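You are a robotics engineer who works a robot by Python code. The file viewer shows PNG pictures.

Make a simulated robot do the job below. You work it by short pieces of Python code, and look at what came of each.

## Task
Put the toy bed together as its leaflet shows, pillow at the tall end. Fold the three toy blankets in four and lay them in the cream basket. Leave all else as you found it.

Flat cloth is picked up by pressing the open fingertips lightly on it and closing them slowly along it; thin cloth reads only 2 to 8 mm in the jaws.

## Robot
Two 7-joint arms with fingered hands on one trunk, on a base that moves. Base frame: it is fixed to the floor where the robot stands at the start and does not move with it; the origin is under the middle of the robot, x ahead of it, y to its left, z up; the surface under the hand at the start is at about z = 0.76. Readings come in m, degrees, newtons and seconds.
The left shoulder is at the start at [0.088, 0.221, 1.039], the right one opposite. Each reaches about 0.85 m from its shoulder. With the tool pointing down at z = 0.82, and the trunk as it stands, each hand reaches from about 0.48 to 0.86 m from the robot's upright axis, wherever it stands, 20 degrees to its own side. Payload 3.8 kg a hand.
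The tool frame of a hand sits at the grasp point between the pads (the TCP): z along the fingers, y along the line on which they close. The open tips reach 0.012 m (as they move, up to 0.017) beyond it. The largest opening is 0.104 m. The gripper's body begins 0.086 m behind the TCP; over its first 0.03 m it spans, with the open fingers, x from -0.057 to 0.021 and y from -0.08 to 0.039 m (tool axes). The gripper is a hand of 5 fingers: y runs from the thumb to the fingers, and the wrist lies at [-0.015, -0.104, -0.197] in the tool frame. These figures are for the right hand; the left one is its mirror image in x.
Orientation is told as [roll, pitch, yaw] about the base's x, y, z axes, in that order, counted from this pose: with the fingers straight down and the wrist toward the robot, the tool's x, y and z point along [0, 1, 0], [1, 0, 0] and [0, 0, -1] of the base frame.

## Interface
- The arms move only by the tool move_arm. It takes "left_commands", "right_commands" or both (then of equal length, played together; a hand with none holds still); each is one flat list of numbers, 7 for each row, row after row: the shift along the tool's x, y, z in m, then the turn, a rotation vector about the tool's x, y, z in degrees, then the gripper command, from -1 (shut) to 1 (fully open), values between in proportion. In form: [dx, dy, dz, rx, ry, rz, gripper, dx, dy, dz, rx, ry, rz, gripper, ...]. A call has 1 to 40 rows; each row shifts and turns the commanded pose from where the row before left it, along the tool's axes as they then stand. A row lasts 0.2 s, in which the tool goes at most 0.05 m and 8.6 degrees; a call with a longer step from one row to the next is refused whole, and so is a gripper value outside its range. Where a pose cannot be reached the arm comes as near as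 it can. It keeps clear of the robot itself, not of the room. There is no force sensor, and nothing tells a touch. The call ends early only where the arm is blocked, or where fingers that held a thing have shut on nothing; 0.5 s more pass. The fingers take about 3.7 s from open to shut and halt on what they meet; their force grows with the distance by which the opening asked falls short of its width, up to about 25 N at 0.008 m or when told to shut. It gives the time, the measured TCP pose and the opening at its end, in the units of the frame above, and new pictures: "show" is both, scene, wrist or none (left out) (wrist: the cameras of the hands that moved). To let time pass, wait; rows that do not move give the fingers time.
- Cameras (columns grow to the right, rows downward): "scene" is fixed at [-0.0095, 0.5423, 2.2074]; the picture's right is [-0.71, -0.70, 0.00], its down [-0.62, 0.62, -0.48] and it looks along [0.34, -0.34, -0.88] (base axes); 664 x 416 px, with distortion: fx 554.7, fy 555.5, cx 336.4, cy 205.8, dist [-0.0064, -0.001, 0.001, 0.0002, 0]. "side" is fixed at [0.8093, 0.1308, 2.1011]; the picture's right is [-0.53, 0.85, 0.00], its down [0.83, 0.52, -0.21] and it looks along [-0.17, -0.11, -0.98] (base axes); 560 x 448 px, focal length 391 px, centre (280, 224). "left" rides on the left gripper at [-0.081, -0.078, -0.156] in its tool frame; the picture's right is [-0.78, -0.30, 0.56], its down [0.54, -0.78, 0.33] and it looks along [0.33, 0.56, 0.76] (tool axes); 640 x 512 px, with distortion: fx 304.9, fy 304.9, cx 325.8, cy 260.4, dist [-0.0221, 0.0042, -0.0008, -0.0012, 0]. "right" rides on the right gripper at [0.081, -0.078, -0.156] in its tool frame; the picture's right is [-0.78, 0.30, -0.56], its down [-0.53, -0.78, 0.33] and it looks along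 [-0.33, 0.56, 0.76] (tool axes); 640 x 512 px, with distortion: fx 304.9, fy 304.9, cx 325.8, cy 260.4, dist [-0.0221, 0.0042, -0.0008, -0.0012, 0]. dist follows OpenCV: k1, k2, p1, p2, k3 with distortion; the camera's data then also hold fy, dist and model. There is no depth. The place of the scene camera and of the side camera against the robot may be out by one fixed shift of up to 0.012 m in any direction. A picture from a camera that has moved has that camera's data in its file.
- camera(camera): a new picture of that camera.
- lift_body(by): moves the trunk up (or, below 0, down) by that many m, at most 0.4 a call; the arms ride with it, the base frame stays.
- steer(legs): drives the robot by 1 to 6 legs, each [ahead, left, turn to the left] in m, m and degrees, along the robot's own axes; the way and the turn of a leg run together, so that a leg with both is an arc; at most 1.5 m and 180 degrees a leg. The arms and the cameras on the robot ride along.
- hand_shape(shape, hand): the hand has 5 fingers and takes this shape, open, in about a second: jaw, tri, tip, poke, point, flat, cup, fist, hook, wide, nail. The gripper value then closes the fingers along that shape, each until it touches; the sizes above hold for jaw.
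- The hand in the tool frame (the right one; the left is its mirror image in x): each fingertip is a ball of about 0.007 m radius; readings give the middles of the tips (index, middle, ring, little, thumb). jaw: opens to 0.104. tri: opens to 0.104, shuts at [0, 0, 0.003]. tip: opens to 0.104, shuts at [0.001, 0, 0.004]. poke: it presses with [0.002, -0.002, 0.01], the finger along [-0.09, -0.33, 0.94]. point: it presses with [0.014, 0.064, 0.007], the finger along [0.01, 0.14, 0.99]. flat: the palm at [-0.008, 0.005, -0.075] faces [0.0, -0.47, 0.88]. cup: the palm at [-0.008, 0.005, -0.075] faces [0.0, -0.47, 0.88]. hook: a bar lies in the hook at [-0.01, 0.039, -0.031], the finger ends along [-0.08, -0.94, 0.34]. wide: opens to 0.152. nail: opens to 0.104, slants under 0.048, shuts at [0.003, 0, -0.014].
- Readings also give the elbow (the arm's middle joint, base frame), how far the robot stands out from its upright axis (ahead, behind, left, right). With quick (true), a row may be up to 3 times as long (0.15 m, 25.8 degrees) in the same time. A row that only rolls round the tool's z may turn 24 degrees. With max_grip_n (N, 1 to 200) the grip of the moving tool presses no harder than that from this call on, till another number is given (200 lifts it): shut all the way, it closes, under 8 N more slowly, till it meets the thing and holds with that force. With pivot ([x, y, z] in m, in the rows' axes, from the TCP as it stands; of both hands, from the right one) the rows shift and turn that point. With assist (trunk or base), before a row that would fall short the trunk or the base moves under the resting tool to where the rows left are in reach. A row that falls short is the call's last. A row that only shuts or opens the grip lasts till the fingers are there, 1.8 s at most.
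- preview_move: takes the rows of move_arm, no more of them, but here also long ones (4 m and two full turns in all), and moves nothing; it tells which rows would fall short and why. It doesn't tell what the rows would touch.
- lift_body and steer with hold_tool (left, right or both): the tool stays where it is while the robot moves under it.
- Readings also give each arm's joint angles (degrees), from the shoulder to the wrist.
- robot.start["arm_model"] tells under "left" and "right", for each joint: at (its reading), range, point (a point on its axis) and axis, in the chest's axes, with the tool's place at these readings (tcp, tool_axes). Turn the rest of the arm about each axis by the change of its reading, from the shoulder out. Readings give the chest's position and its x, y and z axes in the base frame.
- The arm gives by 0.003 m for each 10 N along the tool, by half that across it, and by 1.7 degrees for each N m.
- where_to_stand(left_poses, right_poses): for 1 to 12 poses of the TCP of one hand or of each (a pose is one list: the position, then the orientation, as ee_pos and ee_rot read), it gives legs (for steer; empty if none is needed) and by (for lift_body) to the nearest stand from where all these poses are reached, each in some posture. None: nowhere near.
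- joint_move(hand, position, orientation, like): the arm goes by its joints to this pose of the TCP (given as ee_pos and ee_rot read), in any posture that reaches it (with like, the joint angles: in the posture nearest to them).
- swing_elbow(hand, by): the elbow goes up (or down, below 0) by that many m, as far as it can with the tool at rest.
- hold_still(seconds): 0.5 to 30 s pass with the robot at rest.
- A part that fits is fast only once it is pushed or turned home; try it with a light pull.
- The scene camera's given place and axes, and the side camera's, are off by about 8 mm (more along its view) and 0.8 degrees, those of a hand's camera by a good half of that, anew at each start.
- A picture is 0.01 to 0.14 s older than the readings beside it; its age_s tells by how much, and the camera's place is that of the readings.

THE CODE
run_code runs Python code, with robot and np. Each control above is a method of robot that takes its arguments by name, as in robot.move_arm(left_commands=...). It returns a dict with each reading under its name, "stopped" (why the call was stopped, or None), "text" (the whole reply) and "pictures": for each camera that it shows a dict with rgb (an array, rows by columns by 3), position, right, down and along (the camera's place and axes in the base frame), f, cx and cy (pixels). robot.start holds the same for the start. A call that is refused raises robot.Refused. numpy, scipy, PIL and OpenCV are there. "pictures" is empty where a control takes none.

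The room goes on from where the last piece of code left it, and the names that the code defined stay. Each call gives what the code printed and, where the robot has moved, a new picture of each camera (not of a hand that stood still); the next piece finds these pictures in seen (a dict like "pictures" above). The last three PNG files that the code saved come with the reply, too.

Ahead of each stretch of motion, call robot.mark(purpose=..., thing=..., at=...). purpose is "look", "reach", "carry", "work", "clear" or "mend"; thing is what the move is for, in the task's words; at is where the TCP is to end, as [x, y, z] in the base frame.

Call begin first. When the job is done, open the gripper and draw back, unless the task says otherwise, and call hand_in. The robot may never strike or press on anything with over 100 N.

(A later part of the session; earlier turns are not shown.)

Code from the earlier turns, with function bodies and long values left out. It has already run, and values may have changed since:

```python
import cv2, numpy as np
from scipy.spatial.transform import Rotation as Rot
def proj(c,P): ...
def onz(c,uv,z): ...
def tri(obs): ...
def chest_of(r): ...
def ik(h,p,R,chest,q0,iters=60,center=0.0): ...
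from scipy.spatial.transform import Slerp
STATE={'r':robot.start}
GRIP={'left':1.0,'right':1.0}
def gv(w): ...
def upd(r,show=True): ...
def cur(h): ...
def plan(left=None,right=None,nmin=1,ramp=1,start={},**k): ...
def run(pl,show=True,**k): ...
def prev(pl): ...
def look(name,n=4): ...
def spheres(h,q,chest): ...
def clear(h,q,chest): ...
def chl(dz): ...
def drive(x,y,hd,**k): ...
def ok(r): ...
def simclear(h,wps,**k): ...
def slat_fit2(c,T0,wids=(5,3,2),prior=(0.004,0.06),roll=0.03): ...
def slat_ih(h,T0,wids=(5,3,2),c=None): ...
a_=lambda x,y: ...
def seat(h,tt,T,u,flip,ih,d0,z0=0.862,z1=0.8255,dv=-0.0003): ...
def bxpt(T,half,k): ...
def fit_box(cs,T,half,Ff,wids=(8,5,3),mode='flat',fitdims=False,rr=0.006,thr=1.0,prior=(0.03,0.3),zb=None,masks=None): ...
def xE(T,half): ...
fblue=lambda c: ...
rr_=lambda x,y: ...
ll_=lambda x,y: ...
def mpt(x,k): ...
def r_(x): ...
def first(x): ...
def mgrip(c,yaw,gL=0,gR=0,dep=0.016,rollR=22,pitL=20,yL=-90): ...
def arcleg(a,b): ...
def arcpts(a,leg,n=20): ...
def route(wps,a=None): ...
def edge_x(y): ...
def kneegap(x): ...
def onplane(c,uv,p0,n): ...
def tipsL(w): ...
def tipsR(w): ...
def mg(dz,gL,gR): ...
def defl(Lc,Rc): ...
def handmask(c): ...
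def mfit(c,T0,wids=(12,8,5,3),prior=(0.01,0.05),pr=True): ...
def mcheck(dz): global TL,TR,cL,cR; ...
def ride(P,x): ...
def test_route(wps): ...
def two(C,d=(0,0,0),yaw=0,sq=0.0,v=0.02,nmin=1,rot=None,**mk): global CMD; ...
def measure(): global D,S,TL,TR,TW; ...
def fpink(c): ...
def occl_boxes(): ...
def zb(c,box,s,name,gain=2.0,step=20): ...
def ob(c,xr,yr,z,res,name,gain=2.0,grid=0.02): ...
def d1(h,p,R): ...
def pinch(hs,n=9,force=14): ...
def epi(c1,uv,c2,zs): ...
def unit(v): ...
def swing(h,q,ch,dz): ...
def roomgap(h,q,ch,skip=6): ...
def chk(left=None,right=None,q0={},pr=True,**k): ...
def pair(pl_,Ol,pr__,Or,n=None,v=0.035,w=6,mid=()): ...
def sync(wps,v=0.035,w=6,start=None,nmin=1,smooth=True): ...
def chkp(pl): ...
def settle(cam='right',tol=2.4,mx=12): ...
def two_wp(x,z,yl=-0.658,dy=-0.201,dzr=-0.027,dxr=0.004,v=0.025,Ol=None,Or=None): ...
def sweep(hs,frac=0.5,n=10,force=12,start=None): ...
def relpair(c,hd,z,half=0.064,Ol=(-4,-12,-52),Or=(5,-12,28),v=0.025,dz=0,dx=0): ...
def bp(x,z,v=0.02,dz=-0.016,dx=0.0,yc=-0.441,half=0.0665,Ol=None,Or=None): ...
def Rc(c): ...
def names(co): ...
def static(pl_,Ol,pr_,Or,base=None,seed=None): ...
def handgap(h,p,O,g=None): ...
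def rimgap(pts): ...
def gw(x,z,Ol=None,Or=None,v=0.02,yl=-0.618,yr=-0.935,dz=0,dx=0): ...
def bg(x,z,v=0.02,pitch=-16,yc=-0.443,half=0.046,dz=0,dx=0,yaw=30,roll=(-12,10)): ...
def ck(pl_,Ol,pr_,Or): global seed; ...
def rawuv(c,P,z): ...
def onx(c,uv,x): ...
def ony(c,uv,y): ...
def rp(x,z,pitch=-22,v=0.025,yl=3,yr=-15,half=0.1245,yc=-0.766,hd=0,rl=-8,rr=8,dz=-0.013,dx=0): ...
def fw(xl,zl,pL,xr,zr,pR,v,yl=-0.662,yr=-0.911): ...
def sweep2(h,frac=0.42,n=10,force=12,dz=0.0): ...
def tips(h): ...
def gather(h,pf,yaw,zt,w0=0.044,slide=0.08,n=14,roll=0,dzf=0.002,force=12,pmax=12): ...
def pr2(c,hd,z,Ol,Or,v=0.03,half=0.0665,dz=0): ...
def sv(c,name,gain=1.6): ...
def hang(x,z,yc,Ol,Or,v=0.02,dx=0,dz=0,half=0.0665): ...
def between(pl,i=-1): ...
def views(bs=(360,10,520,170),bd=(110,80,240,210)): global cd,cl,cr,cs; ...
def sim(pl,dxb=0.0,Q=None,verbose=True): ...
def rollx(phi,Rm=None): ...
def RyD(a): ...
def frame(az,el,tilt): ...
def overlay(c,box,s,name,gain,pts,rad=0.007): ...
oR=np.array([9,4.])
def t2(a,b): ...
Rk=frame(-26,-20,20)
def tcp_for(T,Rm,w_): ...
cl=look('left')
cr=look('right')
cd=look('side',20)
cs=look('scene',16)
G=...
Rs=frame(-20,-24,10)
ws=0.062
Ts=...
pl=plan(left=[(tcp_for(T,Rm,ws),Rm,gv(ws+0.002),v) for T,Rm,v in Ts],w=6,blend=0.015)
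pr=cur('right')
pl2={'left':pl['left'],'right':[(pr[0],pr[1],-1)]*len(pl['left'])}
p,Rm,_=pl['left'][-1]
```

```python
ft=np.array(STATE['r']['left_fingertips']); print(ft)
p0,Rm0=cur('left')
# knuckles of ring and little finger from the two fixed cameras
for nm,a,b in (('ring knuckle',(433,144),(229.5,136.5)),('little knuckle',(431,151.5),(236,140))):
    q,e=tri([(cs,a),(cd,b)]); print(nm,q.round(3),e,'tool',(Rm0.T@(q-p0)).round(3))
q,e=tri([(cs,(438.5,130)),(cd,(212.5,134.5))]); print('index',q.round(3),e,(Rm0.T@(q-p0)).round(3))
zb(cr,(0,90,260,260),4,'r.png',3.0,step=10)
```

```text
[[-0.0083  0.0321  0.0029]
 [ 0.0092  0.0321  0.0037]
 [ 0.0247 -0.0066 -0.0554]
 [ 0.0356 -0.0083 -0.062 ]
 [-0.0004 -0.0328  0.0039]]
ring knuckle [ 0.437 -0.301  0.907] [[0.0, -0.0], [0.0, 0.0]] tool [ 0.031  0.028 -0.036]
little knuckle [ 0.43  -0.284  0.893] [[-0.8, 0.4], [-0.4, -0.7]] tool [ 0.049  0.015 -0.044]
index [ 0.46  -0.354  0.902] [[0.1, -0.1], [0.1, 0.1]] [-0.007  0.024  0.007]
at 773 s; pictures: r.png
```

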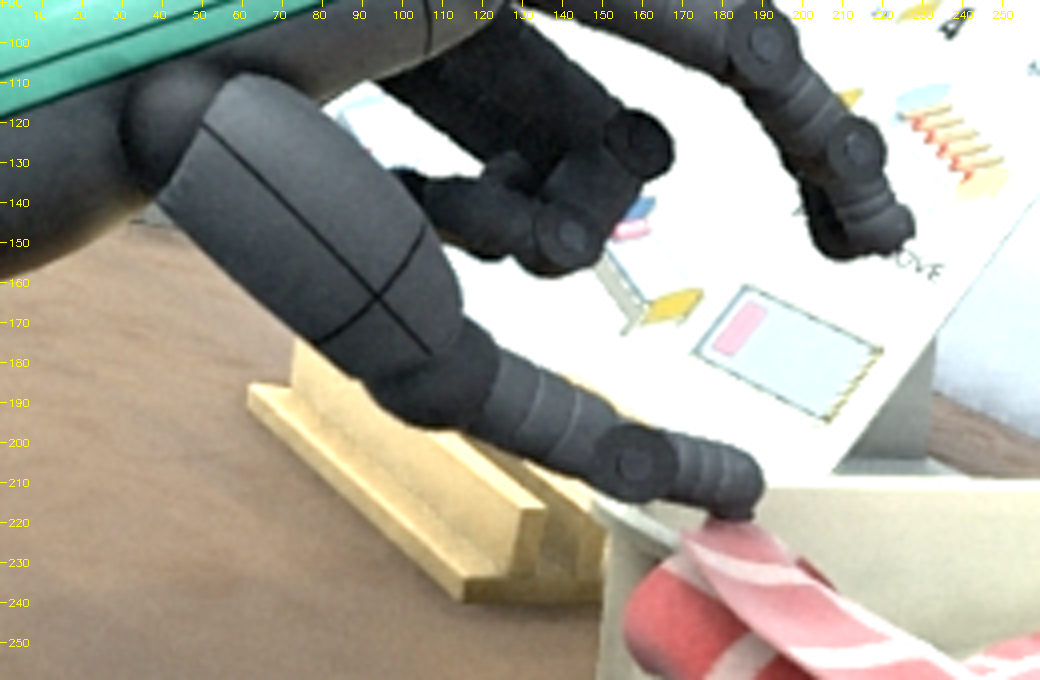

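```python
def ringgap(p,Rm):
    pts=np.array([[0.031,0.025,-0.04],[0.028,0.002,-0.038],[0.047,0.015,-0.048],[0.042,-0.003,-0.047],[0.0247,-0.0066,-0.0554]])@Rm.T+p
    c=np.array([0.58,-0.4425]); hw=np.array([0.1525,0.1425])-0.03; q=np.abs(pts[:,:2]-c)-hw
    sd=np.linalg.norm(np.maximum(q,0),axis=1)+np.minimum(q.max(1),0)-0.03
    return (np.hypot(np.where(sd>0,sd,np.maximum(-sd-0.012,0)),np.maximum(pts[:,2]-0.83,0))-0.009).min()
Rs=frame(-10,-21,-14); ws=0.066
Ts=[((0.415,-0.358,0.858),Rk,0.010),((0.384,-0.368,0.845),frame(-15,-21,-2),0.012),((0.384,-0.381,0.790),Rs,0.014),((0.427,-0.382,0.787),Rs,0.010)]
pl=plan(left=[(tcp_for(T,Rm,ws),Rm,gv(ws+0.002),v) for T,Rm,v in Ts],w=6,blend=0.015)
pl2={'left':pl['left'],'right':[(pr[0],pr[1],-1)]*len(pl['left'])}; m=chkp(pl2); prev(pl)
rg=min(ringgap(p,Rm) for p,Rm,g in pl['left']); p,Rm,_=pl['left'][-1]
print('ring gap',rg,'thumb base',(p+Rm@[0,-0.068,-0.07]).round(3),'body',(p+Rm@[0,-0.08,-0.10]).round(3),'cuff',(p+Rm@[0.015,-0.07,-0.135]).round(3),'cam',(p+Rm@[-0.081,-0.078,-0.156]).round(3),'index',(p+Rm@[-0.008,0.04,0.003]).round(3))
A,ra=spheres('left',ik('left',p,Rm,chest_of(STATE['r']),np.array(STATE['r']['left_joint angles']),60,0.05)[0],chest_of(STATE['r']))
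tg=np.hypot(np.maximum(0.315-A[:,0],0),np.maximum(A[:,2]-0.7585,0))-ra; print('table gap',tg.min().round(3),A[np.argmin(tg)].round(3))
```

```text
16 rows; gaps L,R,between, -err [ 0.024  0.064  0.088 -0.   ] {'left': ([46.0, 45.0, -70.0, 116.0, -71.0, -49.0, 97.0], [0.06, -0.03, 0.85]), 'right': ([46.0, 69.0, -54.0, 133.0, -7.0, -24.0, 90.0], [0.05, -0.93, 0.94])}
hand distance [0.1239 0.1769 0.1302]
16 rows: ['every row is in reach']
ring gap 0.015012771028319891 thumb base [ 0.352 -0.362  0.788] body [ 0.321 -0.353  0.787] cuff [ 0.295 -0.337  0.812] cam [ 0.249 -0.421  0.791] index [ 0.449 -0.413  0.857]
table gap 0.021 [ 0.368 -0.37   0.805]
at 773 s; pictures: scene, side
```

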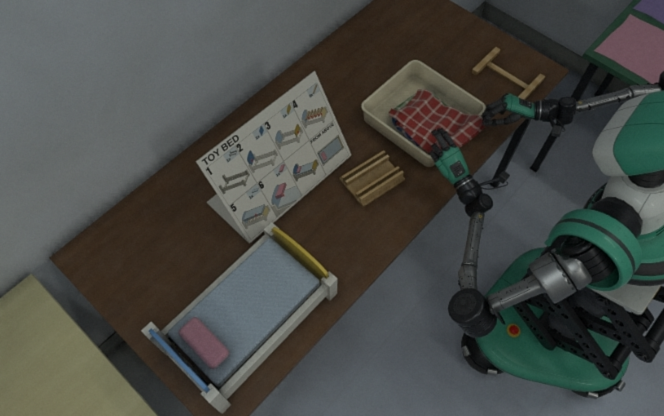

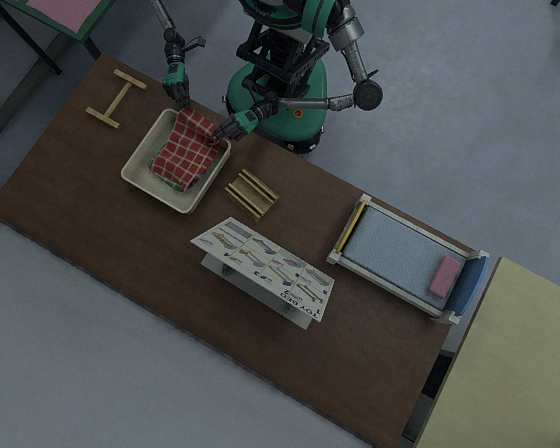

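```python
pl=plan(left=[(tcp_for((0.412,-0.358,0.857),Rk,0.05),Rk,GRIP['left'],0.010)]+[(tcp_for(T,Rm,ws),Rm,gv(ws+0.002),v) for T,Rm,v in Ts[1:]],w=6,blend=0.015)
robot.mark(purpose='reach',thing='red toy blanket, left corners',at=pl['left'][-1][0].tolist())
run(pl); settle('right'); cl=look('left'); cr=look('right'); cd=look('side',12); print(tips('left'))
zb(cr,(110,190,290,350),5.5,'r.png',2.8,step=10); zb(cl,(270,250,470,440),5,'l.png',3.0,step=10)
```

```text
t 776.2 stopped: None base [-0.1309, -0.4525, 2.1] chest [-0.0835, -0.4491, 1.0536]
  left [0.4361, -0.3933, 0.8237] [31.9, -64.8, -44.8] w 0.068 q [52.2, 46.6, -76.2, 116.2, -69.4, -52.0, 99.3] elb [0.0771, -0.029, 0.87]
  right [0.3942, -0.5148, 0.8456] [21.9, -40.0, 19.3] w 0.0025 q [48.9, 69.8, -56.4, 132.5, -8.9, -23.9, 92.0] elb [0.0539, -0.9311, 0.949]
   ["left joints allow a turn about the tool's z of: [120.0, -160.0]"]
settle 1 1
([[-0.0084, 0.04, 0.0038], [0.009, 0.0408, 0.0048], [0.0003, -0.042, 0.0029]], [[0.4495, -0.4138, 0.8566], [0.4552, -0.3979, 0.8609], [0.4261, -0.3809, 0.7847]])
at 776 s; pictures: scene, left, side, r.png, l.png
```

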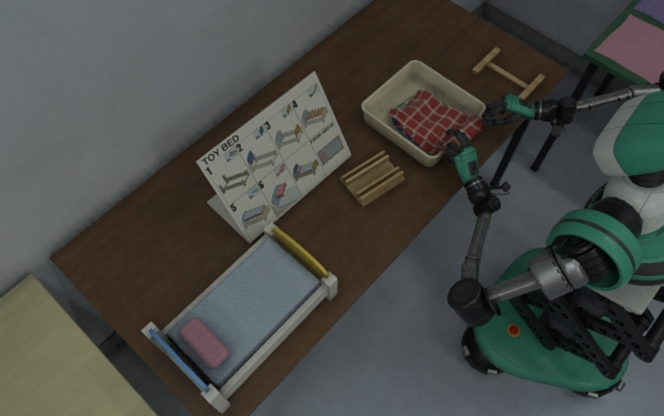

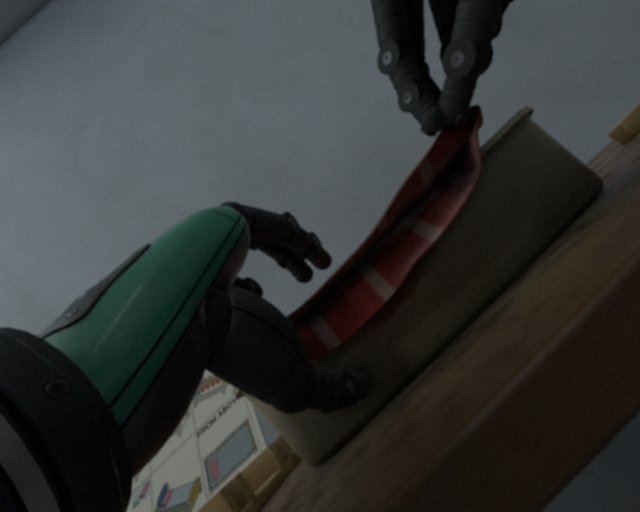

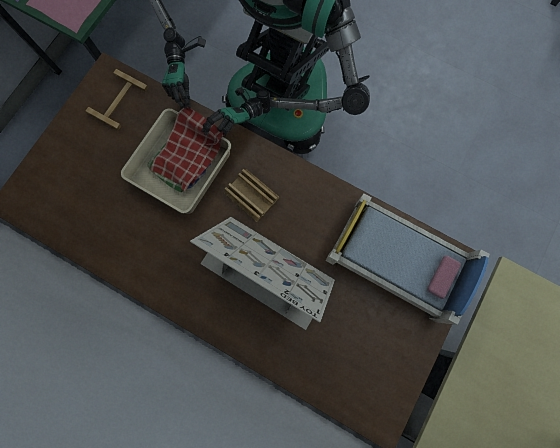

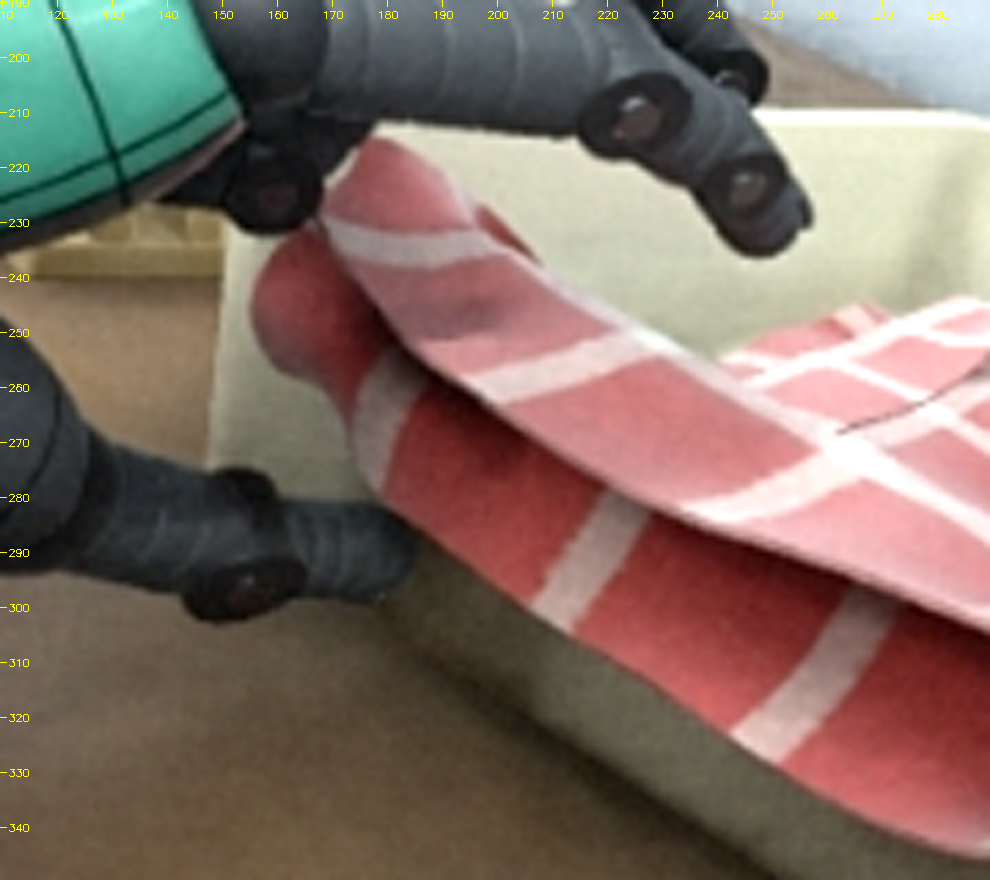

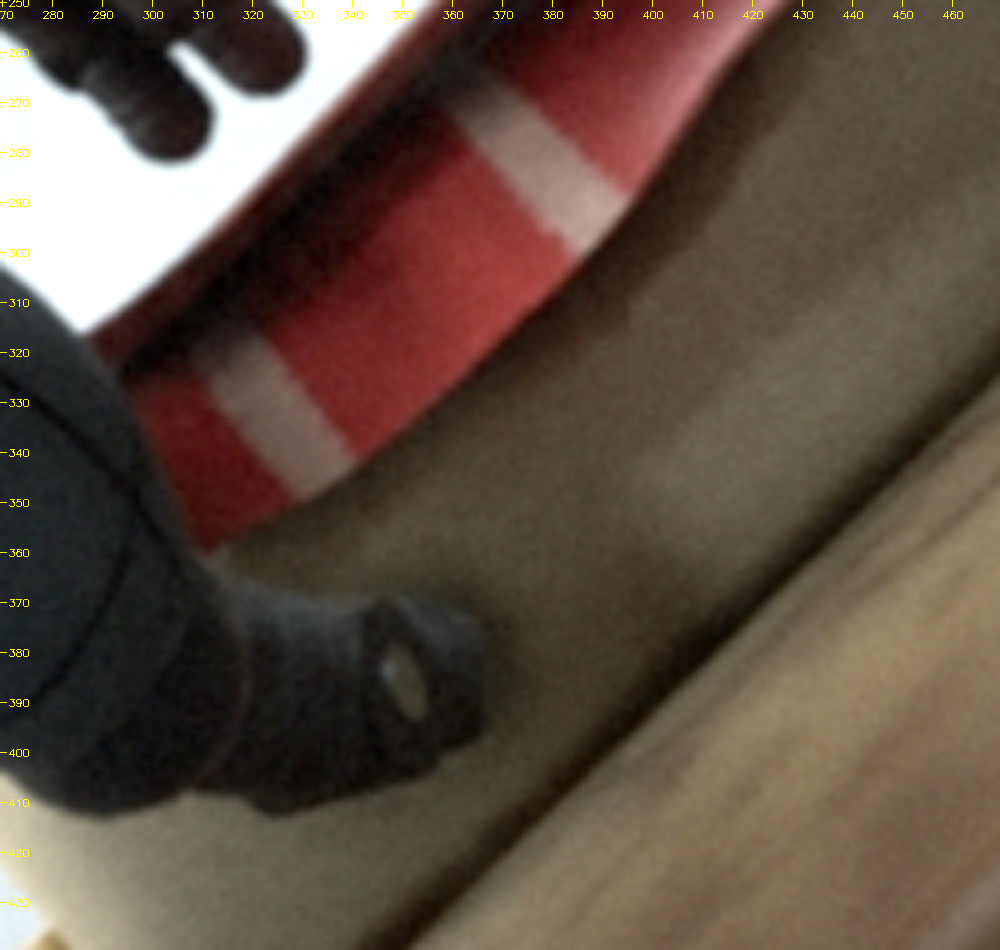

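```python
def tcp_T(T,Rm):
    return np.array(T)-Rm@np.array(STATE['r']['left_fingertips'])[4]
Rs2=frame(-14,-19,-4)
Ts=[((0.428,-0.386,0.793),Rs,0.004),((0.419,-0.386,0.8015),Rs,0.004),((0.413,-0.383,0.812),frame(-12,-20,-9),0.004),((0.412,-0.380,0.829),Rs2,0.005)]
pl=plan(left=[(tcp_T(T,Rm),Rm,GRIP['left'],v) for T,Rm,v in Ts],w=4,blend=0.004)
print(min(ringgap(p,Rm) for p,Rm,g in pl['left'])); prev(pl)
robot.mark(purpose='reach',thing='red toy blanket, left corners',at=pl['left'][-1][0].tolist())
run(pl); settle('right'); cl=look('left'); cr=look('right'); cd=look('side',12); print(tips('left'))
zb(cr,(110,170,290,330),5.5,'r.png',2.6,step=10); zb(cl,(270,280,470,460),5,'l.png',3.0,step=10)
```

```text
0.015093868196273548
14 rows: ['every row is in reach']
t 779.3 stopped: None base [-0.1309, -0.4525, 2.1] chest [-0.0834, -0.4491, 1.0524]
  left [0.4212, -0.3863, 0.87] [11.3, -70.6, -25.9] w 0.068 q [51.8, 49.7, -73.4, 123.6, -66.8, -55.1, 103.8] elb [0.0699, -0.0179, 0.877]
  right [0.3941, -0.5147, 0.8455] [21.9, -40.0, 19.3] w 0.0025 q [49.1, 69.9, -56.4, 132.7, -8.7, -24.0, 91.9] elb [0.0539, -0.931, 0.9479]
   ["left joints allow a turn about the tool's z of: [120.0, -150.0]"]
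settle 1 0
([[-0.0084, 0.04, 0.0038], [0.009, 0.0408, 0.0048], [0.0003, -0.042, 0.0029]], [[0.4344, -0.4011, 0.9059], [0.4402, -0.3846, 0.9075], [0.4114, -0.3806, 0.8295]])
at 779 s; pictures: scene, left, side, r.png, l.png
```

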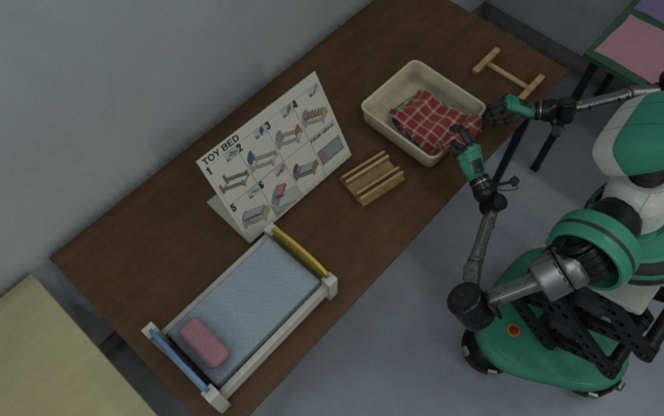

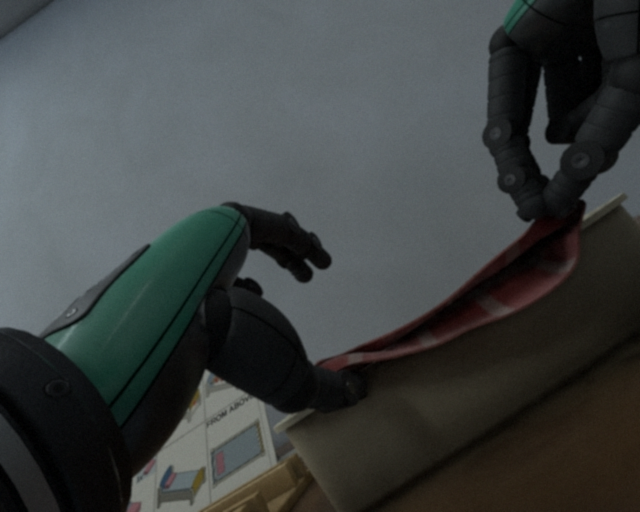

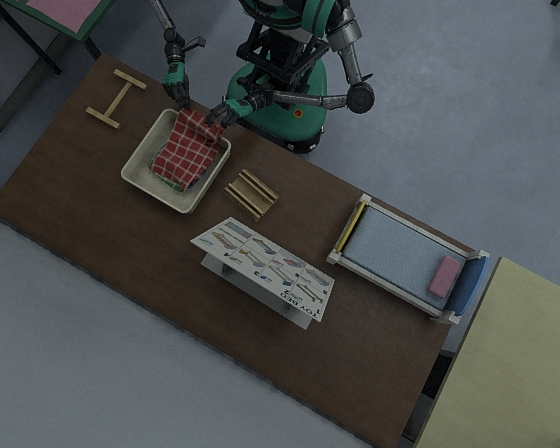

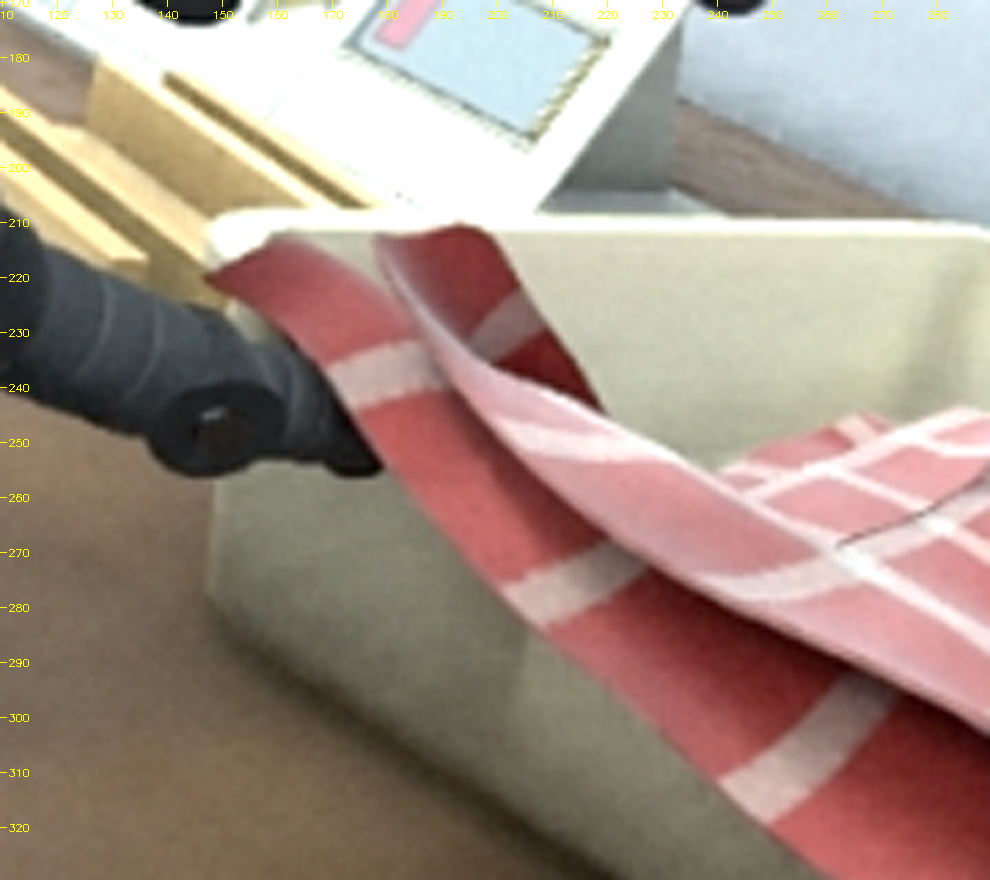

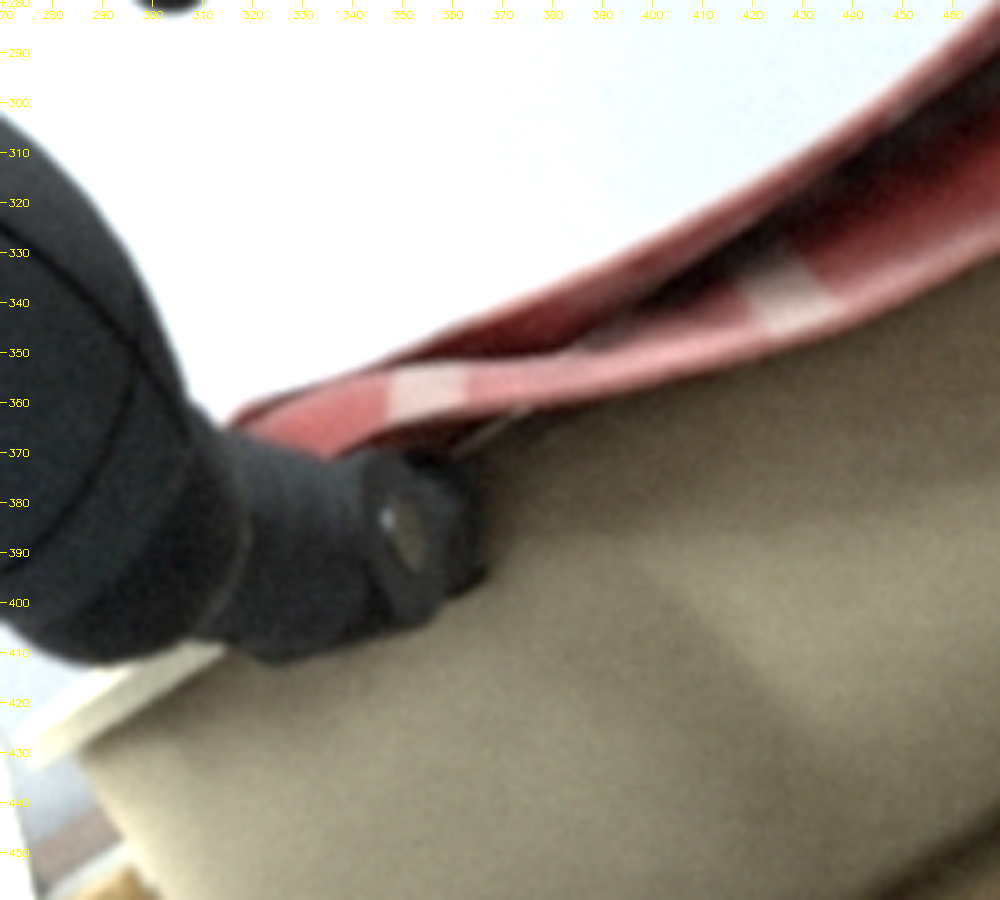

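```python
cd=look('side',24); cs=look('scene',20)
zb(cd,(185,105,240,160),17,'d.png',1.8,step=5); zb(cs,(425,115,475,165),18,'s.png',1.8,step=5); zb(cr,(140,195,250,290),9,'r.png',2.2,step=5)
```

```text
at 779 s; pictures: d.png, s.png, r.png
```

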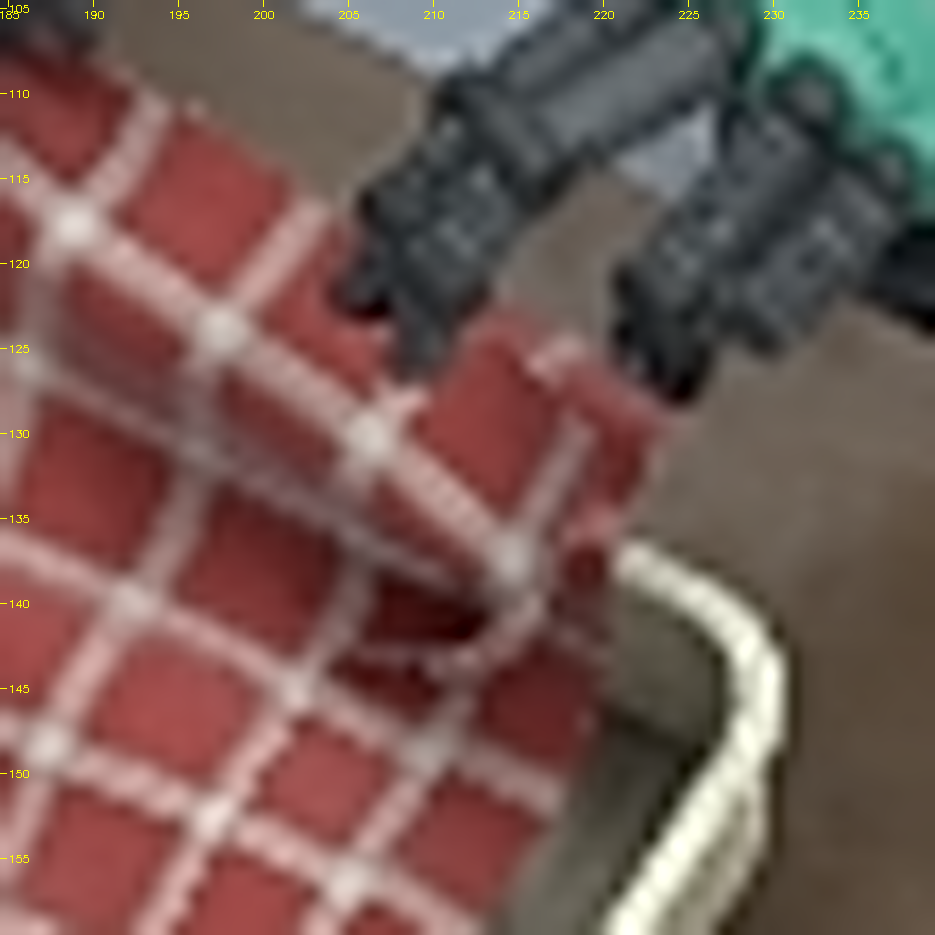

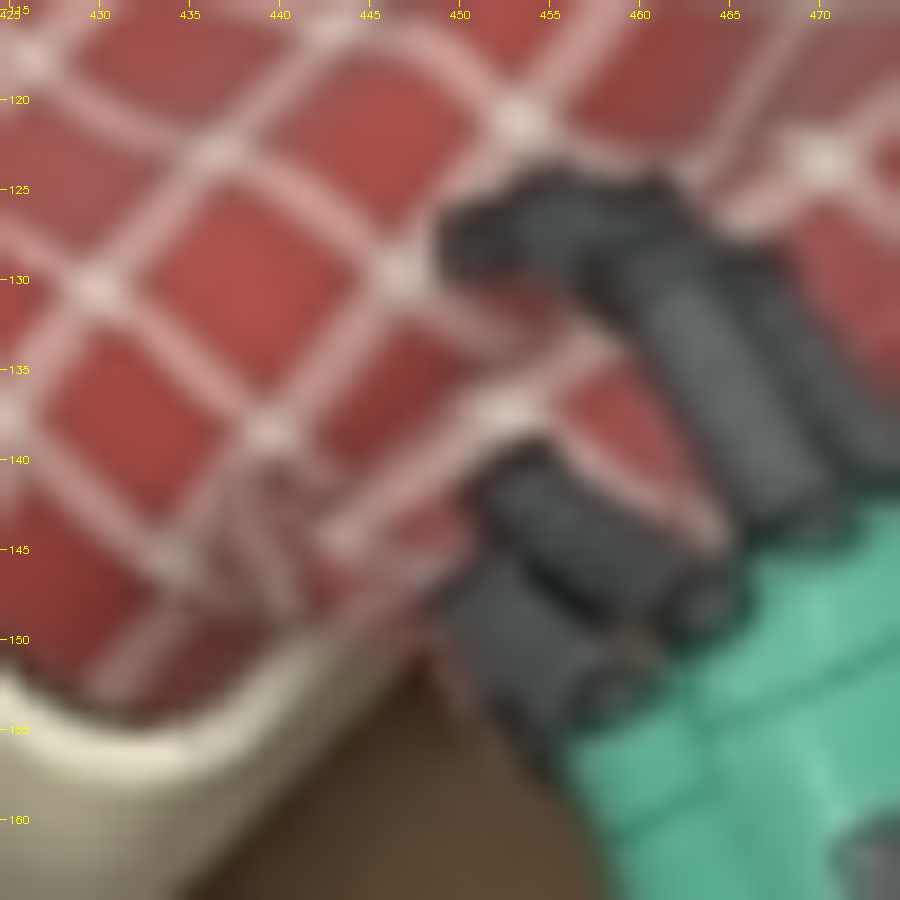

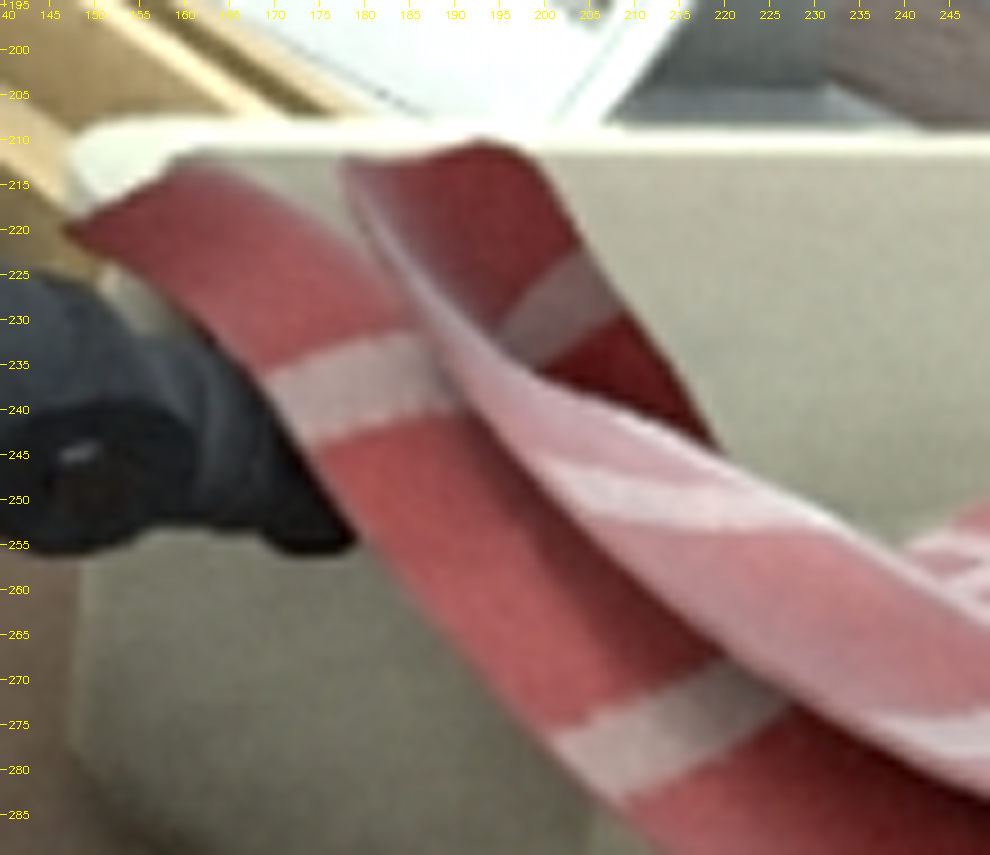

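```python
def t3(a,b):
    p,e=tri([(cd,np.array(a,float)),(cr,np.array(b)+oR)]); return p.round(4),e
for k,(a,b) in {'inner stripe1 end':((218,124.5),(171.5,240)),'inner corner':((223.5,129),(147,220)),'outer stripe1 end':((219,129.7),(179,214)),'outer corner':((219,136),(196,211)),'outer x1':((214.6,137.5),(196,233)),'outer x2':((206.7,130.3),(228,251)),'outer s3 end':((203,117),(240,276))}.items(): print(k,t3(a,b))
print('inner stripe1 end',t2((355,362),(171.5,240)),'inner stripe2 end',t2((431,344),(205,280)))
print('thumb in cr',proj(cr,np.array(tips('left')[1])[2])-oR,'middle in cd',proj(cd,np.array(tips('left')[1])[1]))
```

```text
inner stripe1 end (array([ 0.3998, -0.3862,  0.8376]), [[-0.2, 0.1], [-1.1, -0.2]])
inner corner (array([ 0.403 , -0.3575,  0.8411]), [[0.4, -0.1], [2.3, 0.4]])
outer stripe1 end (array([ 0.4189, -0.3675,  0.851 ]), [[-0.4, 0.1], [-2.0, -0.4]])
outer corner (array([ 0.441 , -0.3579,  0.8507]), [[-1.7, 0.3], [-7.0, -1.4]])
outer x1 (array([ 0.4443, -0.3698,  0.8327]), [[0.1, 0.0], [0.5, 0.1]])
outer x2 (array([ 0.4385, -0.4094,  0.8344]), [[-0.5, 0.0], [-2.1, -0.3]])
outer s3 end (array([ 0.4048, -0.448 ,  0.8374]), [[-0.6, -0.0], [-2.7, -0.3]])
inner stripe1 end (array([ 0.3998, -0.3881,  0.837 ]), [[-2.2, -1.1], [0.5, 1.6]]) inner stripe2 end (array([ 0.4   , -0.4264,  0.8235]), [[-0.3, -0.1], [0.1, 0.2]])
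thumb in cr [[175.09978341 244.79263015]] middle in cd [[208.02198381 124.66709412]]
at 779 s; pictures: none, as the robot has not moved
```

```python
def thumb_seq(T0,T1,R0_,R1_,w0,w1,n):
    sl=Slerp([0,1],Rot.from_matrix([R0_,R1_])); seq=[]
    for i in range(n+1):
        s=i/n; w=w0+(w1-w0)*s; Rm=sl(s).as_matrix(); T=np.array(T0)+(np.array(T1)-T0)*s
        seq.append((T-Rm@np.array([0.0003,-(0.008+w/2),0.003]),Rm,gv(w)))
    return seq
p0,Rm0=cur('left'); T0=p0+Rm0@np.array([0.0003,-0.042,0.003])
Rp=frame(-10,-30,2)
seq=thumb_seq(T0,(0.4205,-0.384,0.829),Rm0,Rp,0.068,0.021,10)
print(np.round(seq[0][0]-p0,4),min(ringgap(p,Rm) for p,Rm,g in seq))
robot.mark(purpose='reach',thing='red toy blanket, left corners',at=seq[-1][0].tolist())
run({'left':seq}); settle('right'); cl=look('left'); cr=look('right'); cd=look('side',12); print(tips('left'))
zb(cr,(130,170,270,300),7,'r.png',2.6,step=10); zb(cl,(270,240,450,400),5.5,'l.png',3.0,step=10)
```

```text
[ 0. -0.  0.] 0.036578986273025714
t 781.8 stopped: None base [-0.1309, -0.4525, 2.1] chest [-0.0835, -0.449, 1.0524]
  left [0.4267, -0.3847, 0.8468] [-3.0, -60.0, -6.5] w 0.0216 q [50.7, 45.6, -70.9, 125.2, -49.7, -61.3, 93.3] elb [0.077, -0.0329, 0.864]
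  right [0.3941, -0.5147, 0.8456] [21.9, -40.0, 19.3] w 0.0025 q [49.1, 69.9, -56.4, 132.7, -8.7, -24.0, 91.9] elb [0.0539, -0.931, 0.9479]
   ["left joints allow a turn about the tool's z of: [110.0, -140.0]"]
settle 0 6
([[-0.0077, 0.0153, 0.0023], [0.0099, 0.016, 0.0029], [-0.001, -0.0141, 0.0023]], [[0.435, -0.3935, 0.8591], [0.4387, -0.3763, 0.8589], [0.4215, -0.3852, 0.8335]])
at 782 s; pictures: scene, left, side, r.png, l.png
```

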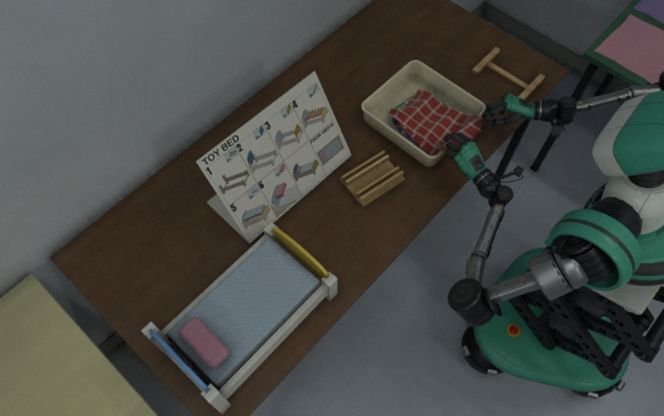

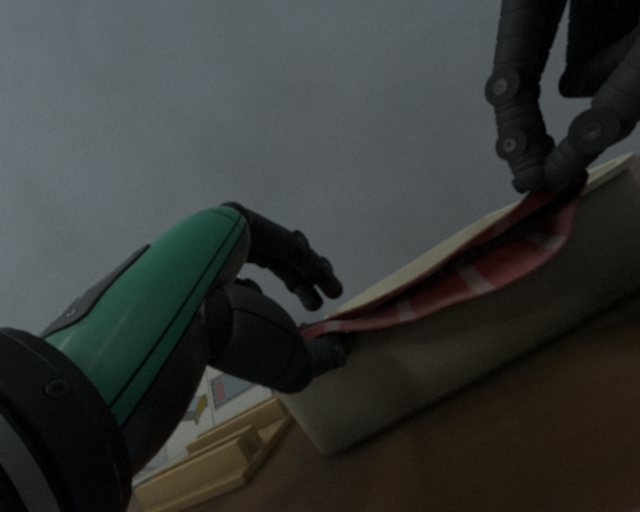

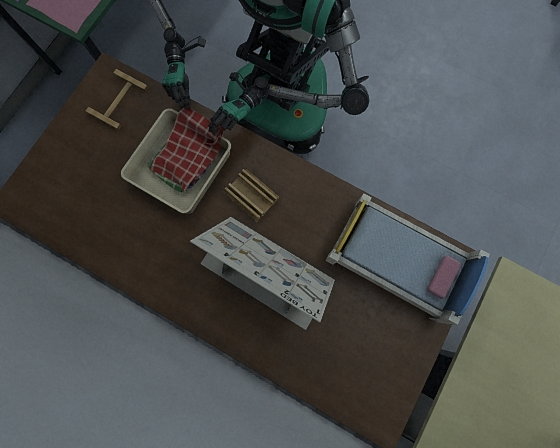

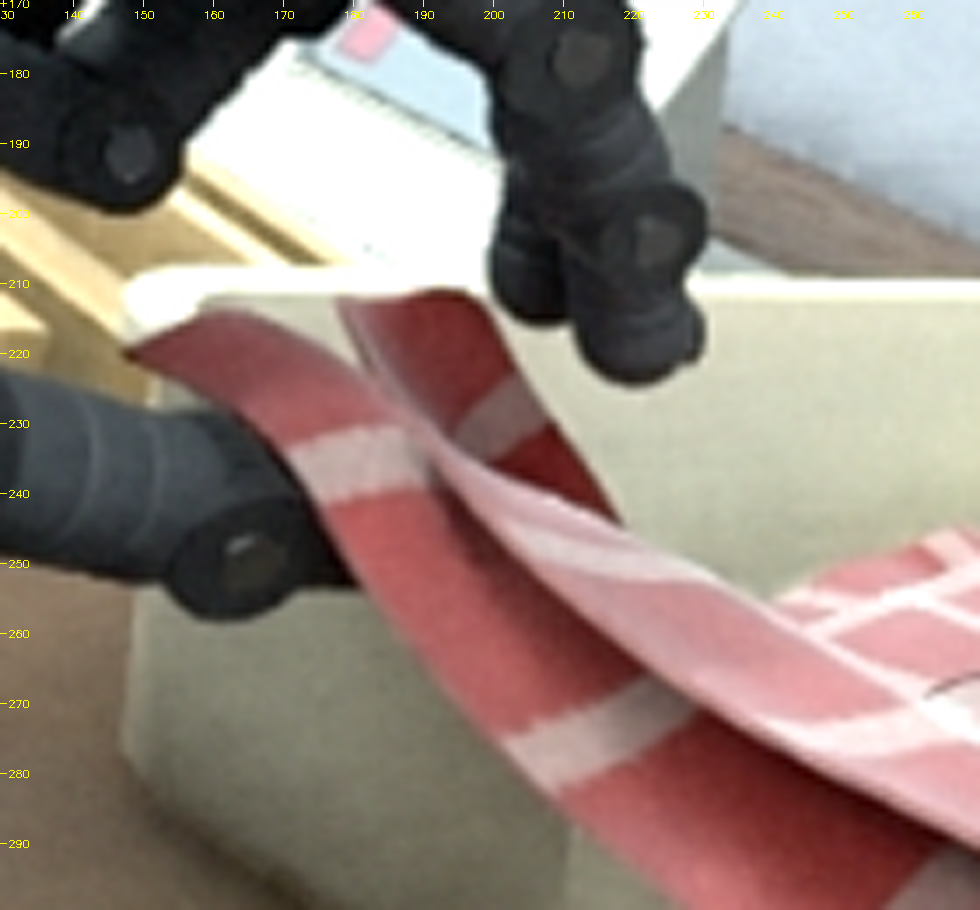

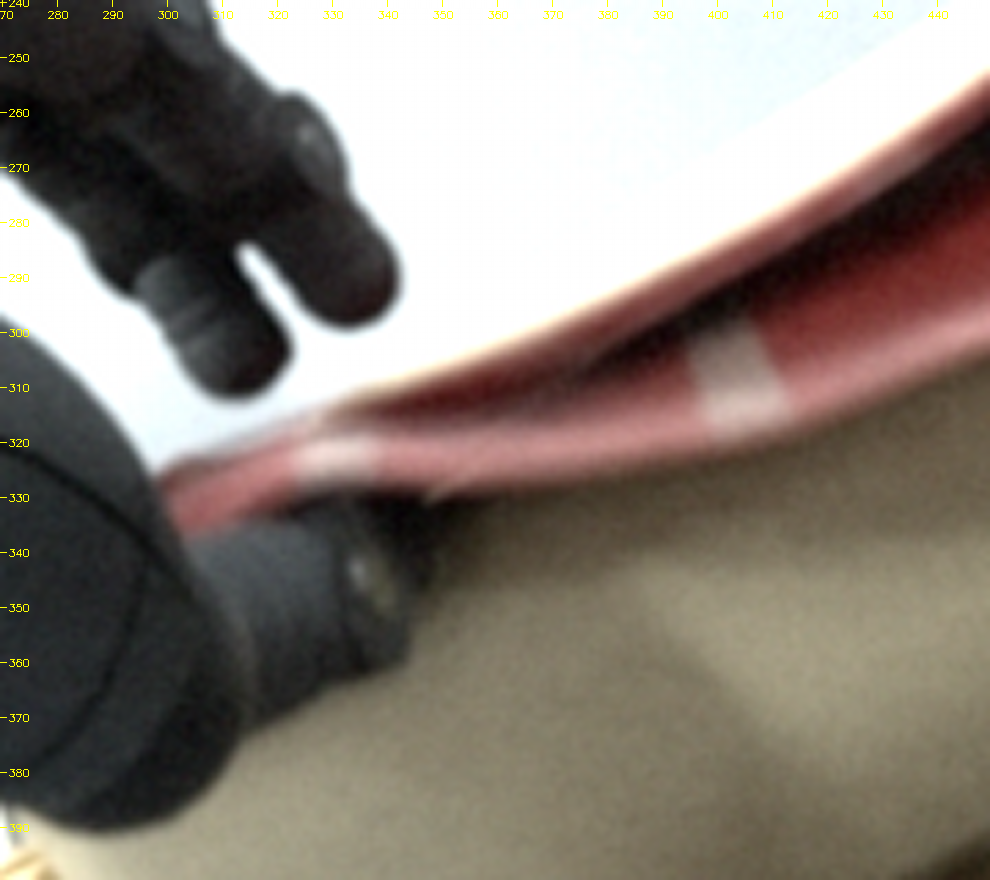

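```python
rows=[]
for g_,dy in ((gv(0.016),-0.0025),(-1,-0.0025),(-1,-0.002),(-1,0),(-1,0)): rows+=[0,dy,0,0,0,0,g_]
p0,Rm0=cur('left'); robot.mark(purpose='reach',thing='red toy blanket, left corners',at=(p0-0.007*Rm0[:,1]).tolist())
r=robot.move_arm(left_commands=[float(a) for a in rows]); GRIP['left']=-1; upd(r)
settle('right'); cl=look('left'); cr=look('right'); cd=look('side',12); print(tips('left'))
zb(cr,(130,170,270,300),7,'r.png',2.6,step=10); zb(cl,(270,240,450,400),5.5,'l.png',3.0,step=10)
```

```text
t 783.8 stopped: None base [-0.1309, -0.4525, 2.1] chest [-0.0839, -0.4491, 1.0532]
  left [0.4236, -0.3847, 0.841] [-2.9, -60.1, -6.6] w 0.0 q [50.9, 45.9, -72.4, 124.8, -51.0, -61.9, 94.7] elb [0.0757, -0.032, 0.8659]
  right [0.3941, -0.5148, 0.8455] [21.9, -40.0, 19.3] w 0.0025 q [48.9, 69.8, -56.4, 132.5, -8.8, -23.9, 92.0] elb [0.0539, -0.931, 0.9479]
   ["left joints allow a turn about the tool's z of: [120.0, -140.0]"]
settle 4 0
([[-0.0103, 0.003, 0.0037], [0.0074, 0.0058, 0.006], [-0.0006, -0.0109, 0.005]], [[0.4266, -0.3956, 0.842], [0.4328, -0.3786, 0.8429], [0.4224, -0.3854, 0.8291]])
at 784 s; pictures: scene, left, side, r.png, l.png
```

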